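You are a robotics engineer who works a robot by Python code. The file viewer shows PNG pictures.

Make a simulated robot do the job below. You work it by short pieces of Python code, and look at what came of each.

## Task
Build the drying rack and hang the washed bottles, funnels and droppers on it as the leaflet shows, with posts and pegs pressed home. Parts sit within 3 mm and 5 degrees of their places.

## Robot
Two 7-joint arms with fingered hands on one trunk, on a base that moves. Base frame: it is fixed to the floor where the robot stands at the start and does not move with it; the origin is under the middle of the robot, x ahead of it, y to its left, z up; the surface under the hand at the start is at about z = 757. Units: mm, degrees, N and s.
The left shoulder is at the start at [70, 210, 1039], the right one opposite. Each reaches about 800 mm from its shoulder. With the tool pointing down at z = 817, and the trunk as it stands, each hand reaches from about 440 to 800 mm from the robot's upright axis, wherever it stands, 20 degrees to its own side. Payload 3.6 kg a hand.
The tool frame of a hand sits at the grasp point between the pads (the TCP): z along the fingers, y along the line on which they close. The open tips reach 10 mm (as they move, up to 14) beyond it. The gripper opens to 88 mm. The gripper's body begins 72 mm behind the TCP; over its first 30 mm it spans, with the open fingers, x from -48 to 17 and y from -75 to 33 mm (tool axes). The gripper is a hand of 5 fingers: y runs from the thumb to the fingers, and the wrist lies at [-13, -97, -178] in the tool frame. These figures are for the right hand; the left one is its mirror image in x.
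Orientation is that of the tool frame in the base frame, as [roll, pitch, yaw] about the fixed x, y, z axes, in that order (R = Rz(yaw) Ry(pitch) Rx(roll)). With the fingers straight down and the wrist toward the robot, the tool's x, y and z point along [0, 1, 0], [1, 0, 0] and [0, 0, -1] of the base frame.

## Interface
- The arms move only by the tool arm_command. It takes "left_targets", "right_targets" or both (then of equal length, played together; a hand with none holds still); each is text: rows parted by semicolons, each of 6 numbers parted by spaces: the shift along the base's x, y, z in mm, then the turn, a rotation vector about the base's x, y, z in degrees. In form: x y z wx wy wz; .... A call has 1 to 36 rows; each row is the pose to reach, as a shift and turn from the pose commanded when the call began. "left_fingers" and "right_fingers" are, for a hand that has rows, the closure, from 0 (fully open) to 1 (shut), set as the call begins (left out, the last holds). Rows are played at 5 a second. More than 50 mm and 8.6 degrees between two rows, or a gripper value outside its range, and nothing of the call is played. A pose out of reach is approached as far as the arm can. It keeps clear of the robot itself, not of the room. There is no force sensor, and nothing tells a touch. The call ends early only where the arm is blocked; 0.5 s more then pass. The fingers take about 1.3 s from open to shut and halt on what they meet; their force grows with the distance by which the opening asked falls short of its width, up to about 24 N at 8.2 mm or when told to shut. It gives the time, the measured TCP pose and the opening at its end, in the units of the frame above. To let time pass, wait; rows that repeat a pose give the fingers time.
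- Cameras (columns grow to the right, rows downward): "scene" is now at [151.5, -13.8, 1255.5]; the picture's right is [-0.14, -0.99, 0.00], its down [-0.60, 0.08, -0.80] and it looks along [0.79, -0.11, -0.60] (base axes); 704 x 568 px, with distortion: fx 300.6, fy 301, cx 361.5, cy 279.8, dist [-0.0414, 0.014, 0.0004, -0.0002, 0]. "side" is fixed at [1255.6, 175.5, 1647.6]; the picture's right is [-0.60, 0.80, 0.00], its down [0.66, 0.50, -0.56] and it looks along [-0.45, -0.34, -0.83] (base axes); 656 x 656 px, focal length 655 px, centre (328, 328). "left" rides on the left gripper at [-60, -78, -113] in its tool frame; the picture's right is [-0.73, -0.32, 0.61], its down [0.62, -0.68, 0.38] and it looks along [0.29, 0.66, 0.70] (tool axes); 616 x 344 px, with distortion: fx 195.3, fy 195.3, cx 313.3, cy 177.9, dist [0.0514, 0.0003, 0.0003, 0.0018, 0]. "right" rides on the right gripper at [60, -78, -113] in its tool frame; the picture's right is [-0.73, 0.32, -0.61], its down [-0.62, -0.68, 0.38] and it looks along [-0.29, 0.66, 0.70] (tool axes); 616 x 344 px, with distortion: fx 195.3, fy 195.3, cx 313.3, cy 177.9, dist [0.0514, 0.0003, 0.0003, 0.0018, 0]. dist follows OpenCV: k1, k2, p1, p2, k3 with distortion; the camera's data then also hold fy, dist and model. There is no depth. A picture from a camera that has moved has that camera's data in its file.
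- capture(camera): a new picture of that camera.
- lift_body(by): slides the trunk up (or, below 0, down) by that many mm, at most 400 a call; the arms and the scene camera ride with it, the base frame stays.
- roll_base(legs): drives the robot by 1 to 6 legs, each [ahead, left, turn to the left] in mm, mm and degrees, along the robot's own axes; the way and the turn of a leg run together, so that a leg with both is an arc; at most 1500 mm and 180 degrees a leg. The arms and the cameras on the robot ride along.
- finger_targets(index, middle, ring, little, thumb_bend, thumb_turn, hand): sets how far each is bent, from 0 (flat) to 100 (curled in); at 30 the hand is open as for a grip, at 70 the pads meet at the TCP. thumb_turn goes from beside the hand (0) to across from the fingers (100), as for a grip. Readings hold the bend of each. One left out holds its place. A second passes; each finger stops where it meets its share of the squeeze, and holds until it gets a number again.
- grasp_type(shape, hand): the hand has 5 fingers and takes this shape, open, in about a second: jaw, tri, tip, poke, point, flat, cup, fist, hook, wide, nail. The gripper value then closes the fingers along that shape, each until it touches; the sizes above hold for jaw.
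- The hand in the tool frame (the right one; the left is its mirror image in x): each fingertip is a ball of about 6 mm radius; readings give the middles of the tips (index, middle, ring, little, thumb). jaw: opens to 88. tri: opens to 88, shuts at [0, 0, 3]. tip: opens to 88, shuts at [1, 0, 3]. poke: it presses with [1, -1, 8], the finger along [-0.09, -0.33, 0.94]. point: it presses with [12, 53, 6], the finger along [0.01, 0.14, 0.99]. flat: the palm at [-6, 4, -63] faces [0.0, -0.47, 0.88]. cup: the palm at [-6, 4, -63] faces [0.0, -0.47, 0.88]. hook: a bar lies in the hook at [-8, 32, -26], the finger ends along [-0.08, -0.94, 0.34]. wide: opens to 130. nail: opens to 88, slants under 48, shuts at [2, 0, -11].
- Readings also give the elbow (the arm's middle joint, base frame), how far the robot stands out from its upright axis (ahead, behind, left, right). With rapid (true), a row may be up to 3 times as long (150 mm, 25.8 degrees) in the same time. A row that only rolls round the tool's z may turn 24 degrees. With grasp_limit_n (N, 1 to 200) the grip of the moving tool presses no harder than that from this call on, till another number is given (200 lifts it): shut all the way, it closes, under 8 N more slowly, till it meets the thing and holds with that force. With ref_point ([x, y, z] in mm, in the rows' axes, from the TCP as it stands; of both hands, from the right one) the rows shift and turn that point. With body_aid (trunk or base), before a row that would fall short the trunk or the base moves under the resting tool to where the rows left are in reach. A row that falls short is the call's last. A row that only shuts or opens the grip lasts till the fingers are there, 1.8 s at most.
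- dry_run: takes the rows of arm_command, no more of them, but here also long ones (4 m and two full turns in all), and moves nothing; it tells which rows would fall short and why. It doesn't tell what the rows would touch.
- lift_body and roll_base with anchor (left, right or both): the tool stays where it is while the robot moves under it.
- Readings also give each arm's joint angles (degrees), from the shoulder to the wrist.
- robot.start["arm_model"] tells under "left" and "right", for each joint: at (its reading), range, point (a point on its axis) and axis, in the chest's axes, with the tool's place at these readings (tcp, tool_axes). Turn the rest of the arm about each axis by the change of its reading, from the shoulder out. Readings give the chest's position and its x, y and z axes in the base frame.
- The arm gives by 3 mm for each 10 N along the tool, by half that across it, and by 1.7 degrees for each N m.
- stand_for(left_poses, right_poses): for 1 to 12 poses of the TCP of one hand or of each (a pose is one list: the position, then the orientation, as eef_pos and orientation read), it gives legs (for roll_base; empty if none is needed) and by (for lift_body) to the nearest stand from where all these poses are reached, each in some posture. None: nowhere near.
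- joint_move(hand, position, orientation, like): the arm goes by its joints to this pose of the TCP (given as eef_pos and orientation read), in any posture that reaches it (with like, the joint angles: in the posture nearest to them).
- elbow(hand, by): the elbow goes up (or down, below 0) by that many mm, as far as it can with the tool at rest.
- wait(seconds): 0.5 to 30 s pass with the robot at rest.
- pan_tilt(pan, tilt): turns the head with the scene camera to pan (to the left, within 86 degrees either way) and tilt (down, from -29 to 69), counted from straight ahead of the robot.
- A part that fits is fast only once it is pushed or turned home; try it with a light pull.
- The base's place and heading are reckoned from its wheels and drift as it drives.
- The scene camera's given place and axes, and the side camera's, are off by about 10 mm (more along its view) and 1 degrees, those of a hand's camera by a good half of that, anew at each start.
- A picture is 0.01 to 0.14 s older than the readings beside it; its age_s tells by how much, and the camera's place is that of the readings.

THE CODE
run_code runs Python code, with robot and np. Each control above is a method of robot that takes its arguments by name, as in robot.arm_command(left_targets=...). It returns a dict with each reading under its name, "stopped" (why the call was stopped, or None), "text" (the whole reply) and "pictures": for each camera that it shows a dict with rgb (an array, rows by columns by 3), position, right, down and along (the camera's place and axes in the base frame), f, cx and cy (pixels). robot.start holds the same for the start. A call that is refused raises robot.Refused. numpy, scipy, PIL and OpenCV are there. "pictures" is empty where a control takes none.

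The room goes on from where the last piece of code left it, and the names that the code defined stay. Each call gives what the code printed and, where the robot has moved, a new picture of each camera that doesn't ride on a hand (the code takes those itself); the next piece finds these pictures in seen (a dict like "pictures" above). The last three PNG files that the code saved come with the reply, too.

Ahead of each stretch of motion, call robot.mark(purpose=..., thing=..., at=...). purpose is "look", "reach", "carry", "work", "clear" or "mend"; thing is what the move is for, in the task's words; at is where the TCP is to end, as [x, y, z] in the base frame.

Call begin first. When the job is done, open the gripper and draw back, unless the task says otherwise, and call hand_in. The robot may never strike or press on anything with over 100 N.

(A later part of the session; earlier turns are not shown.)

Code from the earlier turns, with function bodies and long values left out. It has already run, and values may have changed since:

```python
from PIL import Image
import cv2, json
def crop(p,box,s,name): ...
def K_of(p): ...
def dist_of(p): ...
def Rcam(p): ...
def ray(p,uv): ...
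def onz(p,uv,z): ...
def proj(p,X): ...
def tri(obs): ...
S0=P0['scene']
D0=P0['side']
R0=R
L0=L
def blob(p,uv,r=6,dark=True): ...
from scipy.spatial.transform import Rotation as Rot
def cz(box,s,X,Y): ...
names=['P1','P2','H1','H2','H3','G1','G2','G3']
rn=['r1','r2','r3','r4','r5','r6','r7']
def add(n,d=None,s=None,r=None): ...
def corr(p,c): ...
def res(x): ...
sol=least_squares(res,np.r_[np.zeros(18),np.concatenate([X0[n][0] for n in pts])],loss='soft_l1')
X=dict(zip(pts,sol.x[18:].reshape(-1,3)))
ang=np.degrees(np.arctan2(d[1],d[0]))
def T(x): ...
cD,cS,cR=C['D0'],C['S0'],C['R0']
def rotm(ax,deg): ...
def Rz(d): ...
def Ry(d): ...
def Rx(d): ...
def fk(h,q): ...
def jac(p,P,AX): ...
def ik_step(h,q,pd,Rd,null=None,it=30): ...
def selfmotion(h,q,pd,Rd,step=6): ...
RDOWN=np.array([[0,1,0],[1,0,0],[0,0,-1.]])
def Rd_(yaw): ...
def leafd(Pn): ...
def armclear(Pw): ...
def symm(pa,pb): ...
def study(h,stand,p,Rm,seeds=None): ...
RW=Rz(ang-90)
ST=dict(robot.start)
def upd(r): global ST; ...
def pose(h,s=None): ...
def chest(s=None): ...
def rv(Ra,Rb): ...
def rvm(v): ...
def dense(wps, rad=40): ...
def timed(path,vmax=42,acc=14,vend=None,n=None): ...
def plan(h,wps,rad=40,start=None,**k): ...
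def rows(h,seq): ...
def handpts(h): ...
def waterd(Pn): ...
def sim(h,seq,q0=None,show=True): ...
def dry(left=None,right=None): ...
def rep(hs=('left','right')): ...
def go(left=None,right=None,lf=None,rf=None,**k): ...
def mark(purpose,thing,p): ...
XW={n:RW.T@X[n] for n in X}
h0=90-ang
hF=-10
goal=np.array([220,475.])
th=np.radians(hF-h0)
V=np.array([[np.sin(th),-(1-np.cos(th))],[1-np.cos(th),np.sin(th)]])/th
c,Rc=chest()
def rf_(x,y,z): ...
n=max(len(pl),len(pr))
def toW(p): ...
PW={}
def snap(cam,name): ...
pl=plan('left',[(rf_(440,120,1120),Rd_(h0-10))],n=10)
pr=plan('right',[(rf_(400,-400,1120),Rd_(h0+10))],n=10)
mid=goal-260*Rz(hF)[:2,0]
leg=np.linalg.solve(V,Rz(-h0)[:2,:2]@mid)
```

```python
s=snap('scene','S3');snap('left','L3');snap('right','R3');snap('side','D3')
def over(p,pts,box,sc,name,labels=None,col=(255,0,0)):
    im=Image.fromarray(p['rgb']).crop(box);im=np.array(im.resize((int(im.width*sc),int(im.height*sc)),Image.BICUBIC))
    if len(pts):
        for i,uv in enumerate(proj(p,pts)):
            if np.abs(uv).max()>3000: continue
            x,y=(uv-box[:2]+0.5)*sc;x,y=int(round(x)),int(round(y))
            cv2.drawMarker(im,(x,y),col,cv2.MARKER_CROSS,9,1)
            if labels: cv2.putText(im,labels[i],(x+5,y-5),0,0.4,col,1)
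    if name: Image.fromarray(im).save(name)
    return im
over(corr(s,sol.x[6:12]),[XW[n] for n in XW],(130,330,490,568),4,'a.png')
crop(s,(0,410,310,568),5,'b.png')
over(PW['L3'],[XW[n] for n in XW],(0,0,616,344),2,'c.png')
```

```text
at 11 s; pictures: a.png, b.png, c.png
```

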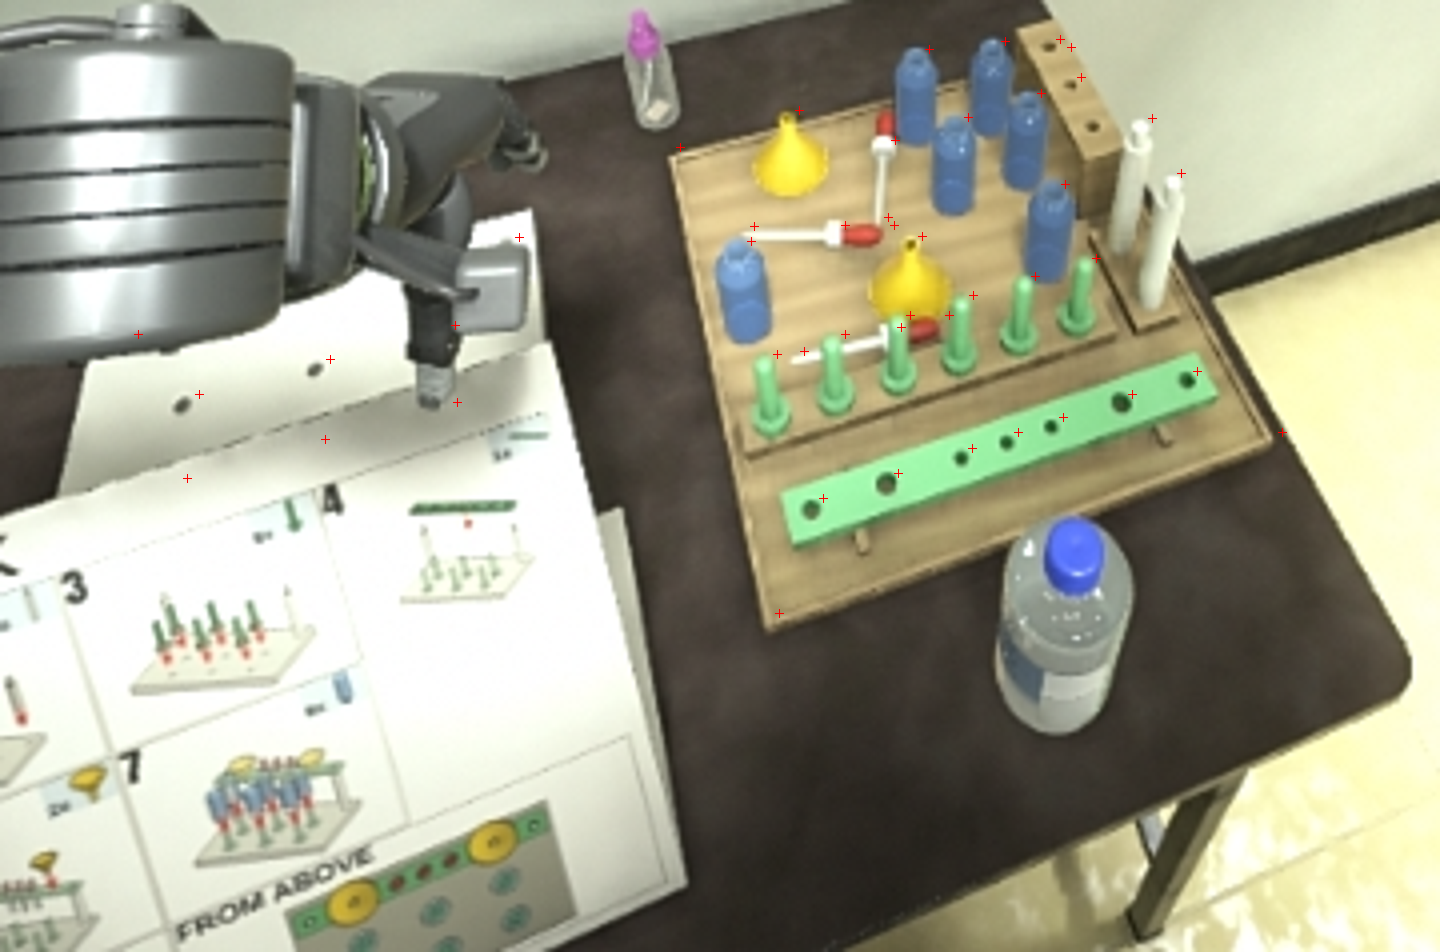

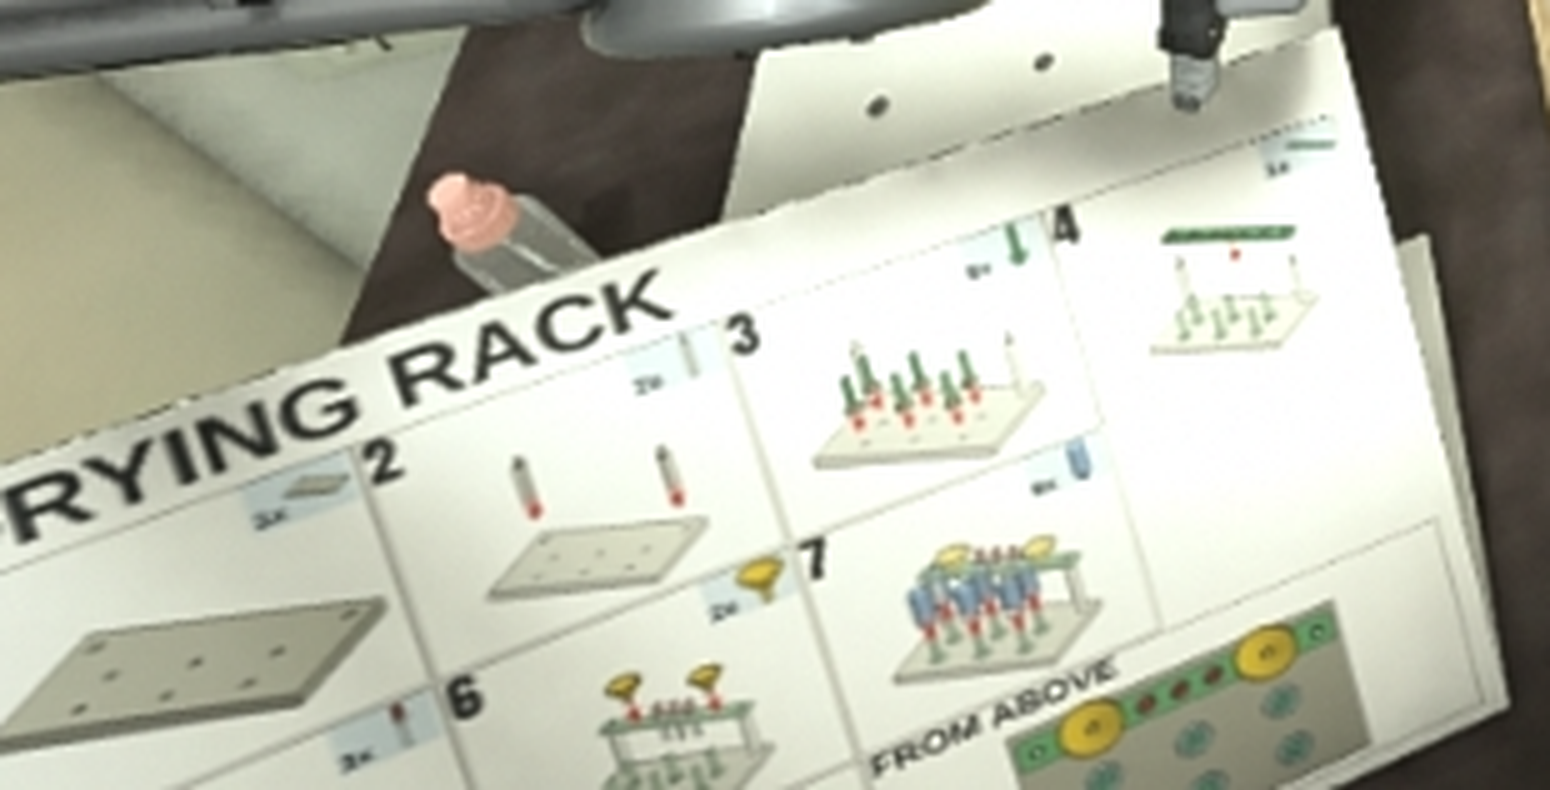

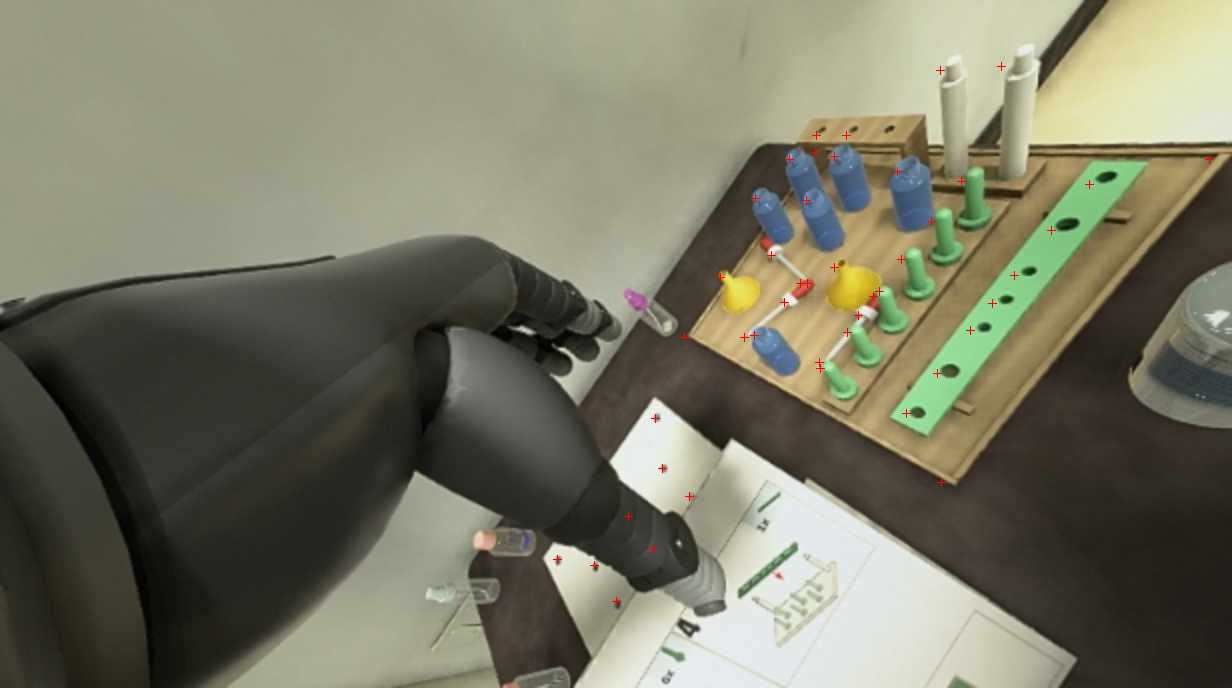

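```python
upd(robot.roll_base(legs=[[255,0,0]]));rep();print(ST['robot x, y, heading'])
upd(robot.pan_tilt(pan=10,tilt=66));print(ST['head pan, tilt'])
s=snap('scene','S4');snap('left','L4');snap('right','R4');snap('side','D4')
over(PW['L4'],[XW[n] for n in XW],(0,0,616,344),2,'a.png')
over(PW['R4'],[XW[n] for n in XW],(0,0,616,344),2,'b.png')
print(tri([(corr(PW['S3'],sol.x[6:12]),(90,446)),(toW(cD),(414,634))]))
```

```text
left [ 673.5  504.4 1119.6] rpy [ -0.1   0.  -20.4] open 87.8 q [  99.   51. -106.  135.   50.  -72.   83.] elbow [ 576.  838. 1349.]
right [ 538.1    1.9 1122.2] rpy [-0.  -0.3 -0.6] open 87.5 q [ 106.  105. -109.  126.   76.  -54.   16.] elbow [ 145.  -41. 1303.]
t 13.6 chest [ 221.   465.8 1326.6] stopped None
[498.9, 141.5, -59.8]
[10.0, 65.9]
(array([577.5, 946.1, 867.9]), [3.9213765944852144, 3.9213765944851287])
at 15 s; pictures: scene, side, a.png, b.png
```

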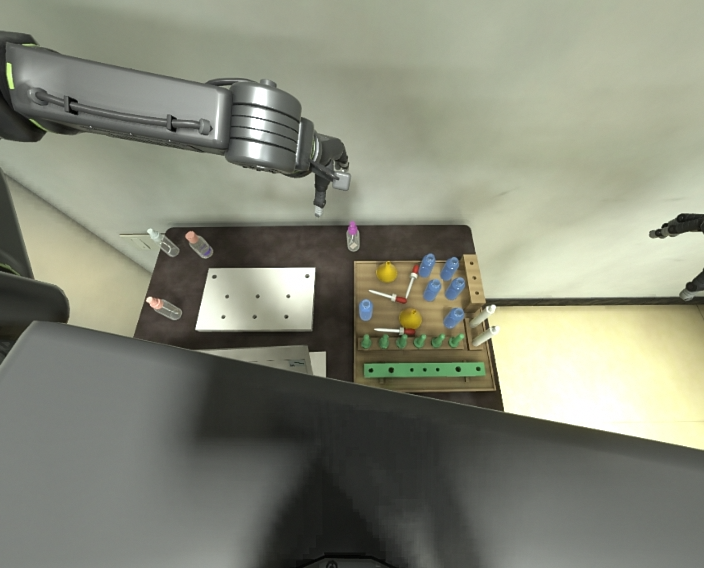

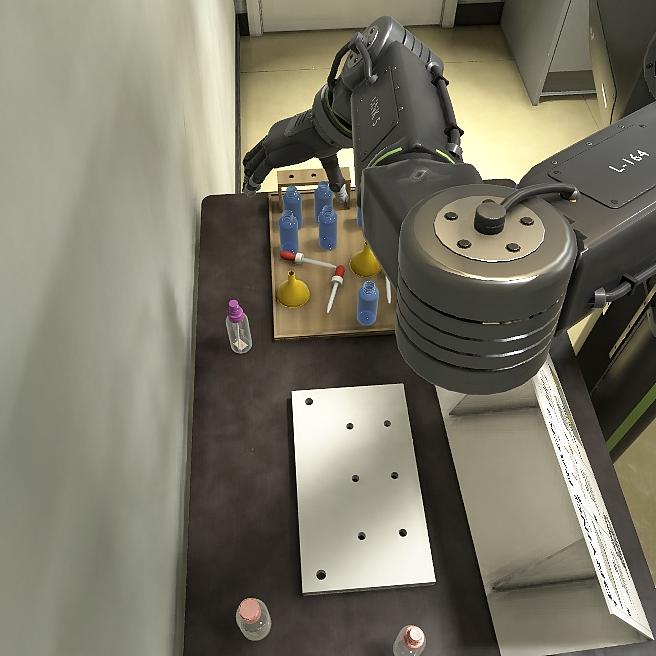

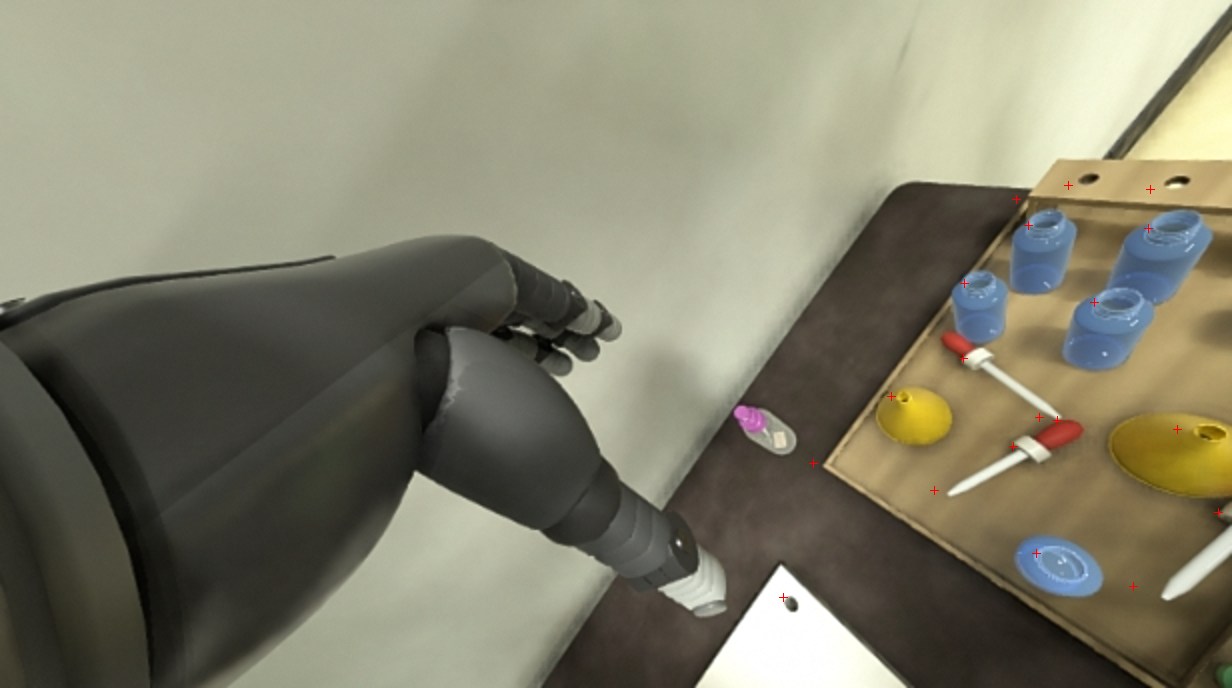

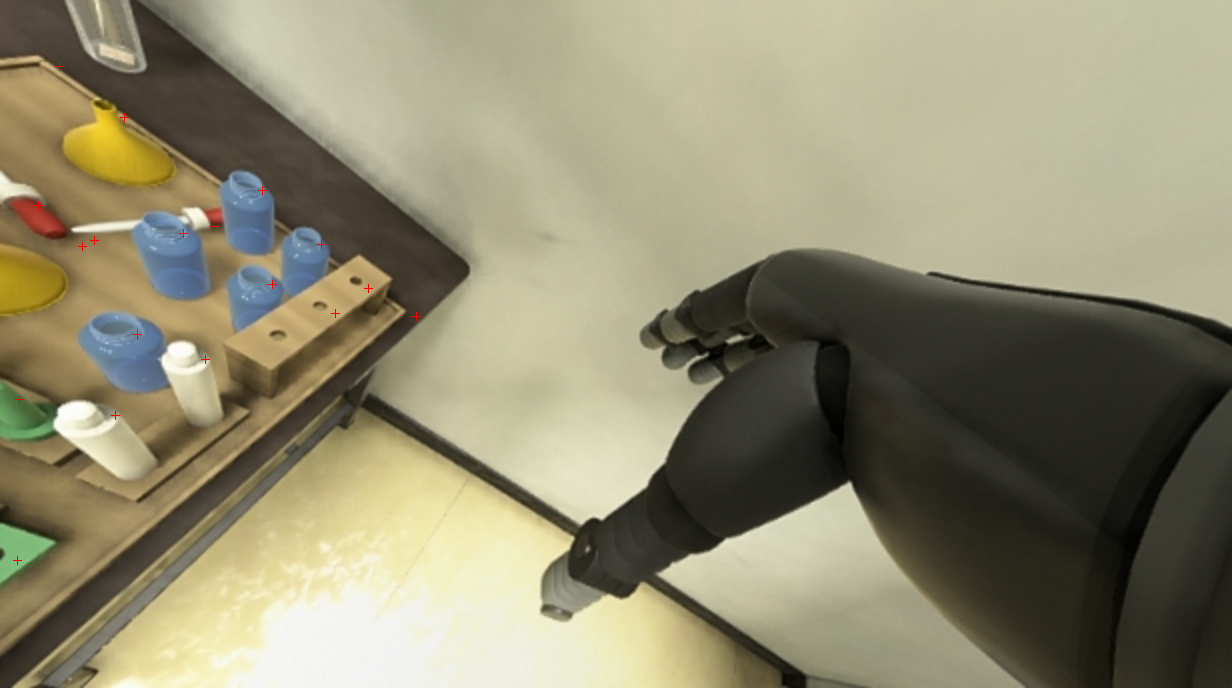

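```python
pl=plan('left',[((570,250,1060),Rd_(-70)),((535,184,975),Rd_(-80))],rad=80)
q=sim('left',pl);dry(pl)
p2=plan('left',[((535,184,880),Rd_(-80))],start=pl[-1]);q=sim('left',p2,q)
p3=plan('left',[((535,184,960),Rd_(-80)),((660,450,990),Rd_(-80)),((675,850,960),Rd_(-80)),((675,850,890),Rd_(-80))],start=p2[-1],rad=80);q=sim('left',p3,q)
```

```text
left n 13 fails [] clear arm/hand/water/wall [201. 213. 194. 133.] q [  80.   -7. -113.   89.   50.  -39.   49.] elbow [ 601.  543. 1264.]
DRY: every row is in reach
left n 6 fails [] clear arm/hand/water/wall [143. 262. 136. 266.] q [  68.  -11. -119.   75.   43.  -31.   48.] elbow [ 574.  532. 1203.]
left n 22 fails [] clear arm/hand/water/wall [149. 138. 140. 126.] q [  75.   74. -127.   72.  160.  -46. -119.] elbow [ 474.  927. 1284.]
at 15 s; pictures: scene, side
```

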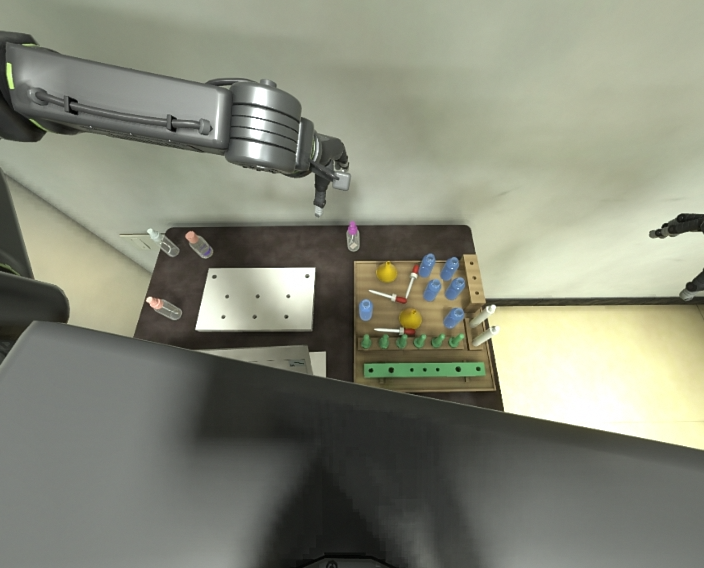

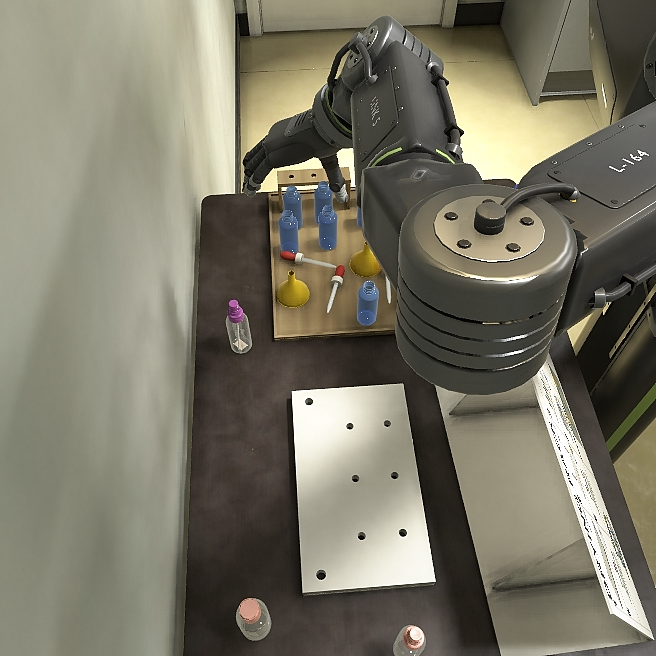

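```python
mark('reach','post',(535,183,880))
pl=plan('left',[((570,250,1060),Rd_(-70)),((535,184,965),Rd_(-80))],rad=80)
go(left=pl,lf=0.45)
snap('scene','S5');snap('left','L5');snap('right','R5');snap('side','D5')
over(PW['L5'],[XW[n] for n in XW],(0,0,616,344),2.5,'a.png',list(XW))
over(PW['R5'],[XW[n] for n in XW],(0,0,320,344),3,'b.png',list(XW))
print(ST['left_fingertips'])
```

```text
left [534.1 185.9 963.1] rpy [  0.    0.1 -79.8] open 48.1 q [  72.   -5. -107.   89.   46.  -45.   43.] elbow [ 592.  559. 1225.]
t 18.1 chest [ 219.1  467.2 1328.5] stopped None
[[-5.2, 29.3, 3.9], [9.2, 30.1, 2.5], [22.9, 30.6, -0.1], [36.0, 32.4, -10.3], [-0.5, -30.7, 3.8]]
at 18 s; pictures: scene, side, a.png, b.png
```

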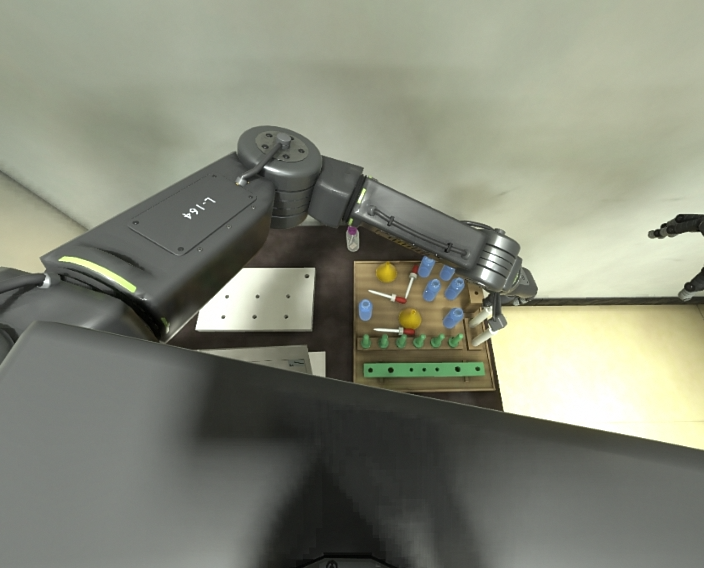

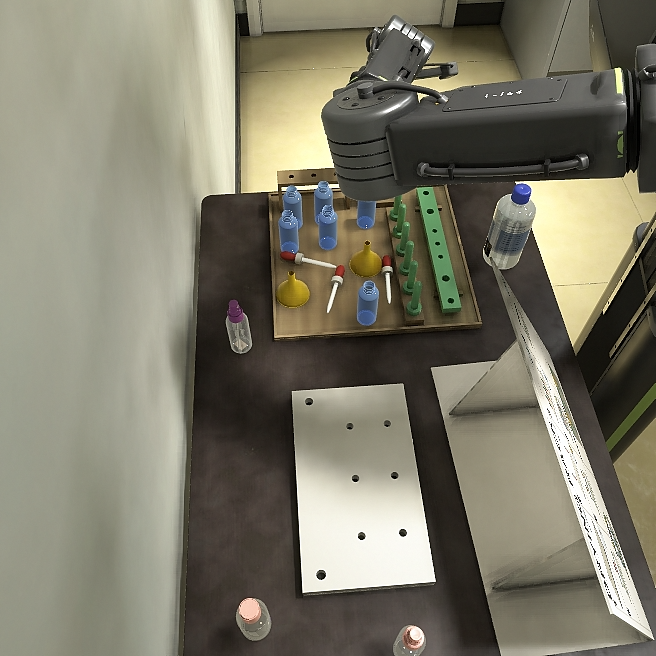

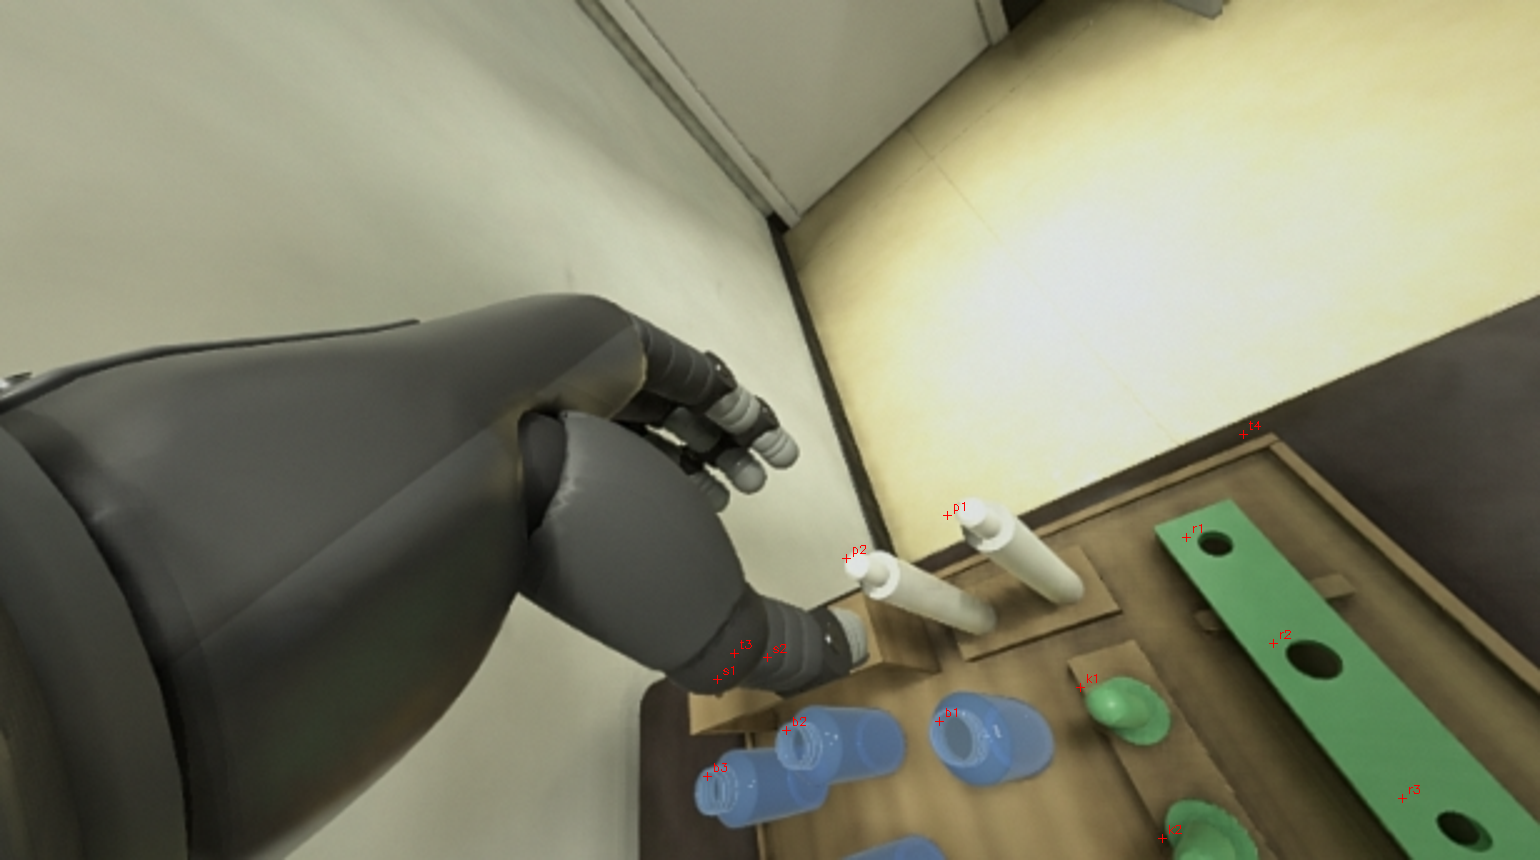

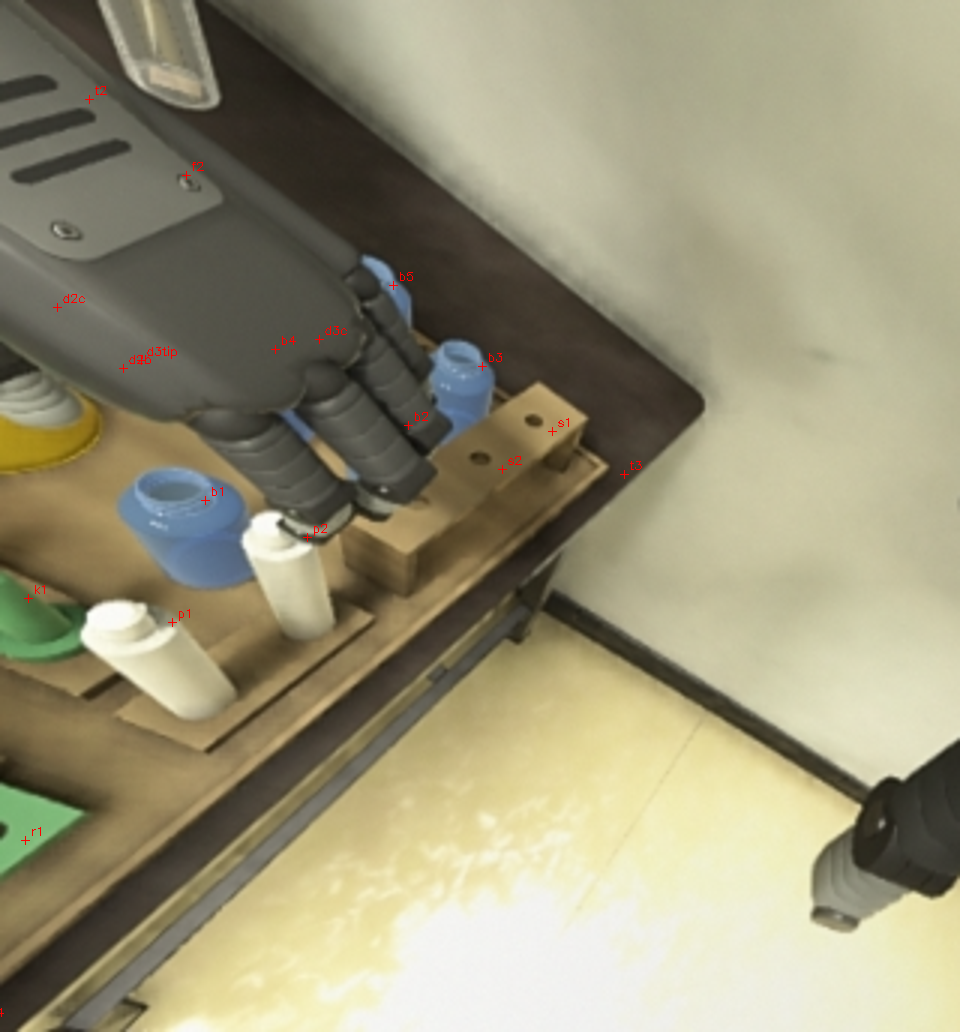

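```python
CMD={'left':pl[-1],'right':pose('right')}
XW['s3']=2*XW['s2']-XW['s1']
holes=names+rn+['s1','s2','s3']
ims=[]
def tile(ims,cols,name):
    h=max(i.shape[0] for i in ims);w=max(i.shape[1] for i in ims);rws=(len(ims)+cols-1)//cols
    o=np.zeros((h*rws,w*cols,3),np.uint8)
    for k,i in enumerate(ims): o[(k//cols)*h:(k//cols)*h+i.shape[0],(k%cols)*w:(k%cols)*w+i.shape[1]]=i
    Image.fromarray(o).save(name)
tile([over(PW[n],[XW[k] for k in holes],(0,0,616,344),1.25,None) for n in('L1','L2','R1','R2','R3','L0')],2,'a.png')
over(PW['S4'],[],(185,240,515,400),4.5,'b.png')
over(PW['L3'],[],(330,10,616,250),5,'c.png')
```

```text
at 18 s; pictures: a.png, b.png, c.png
```

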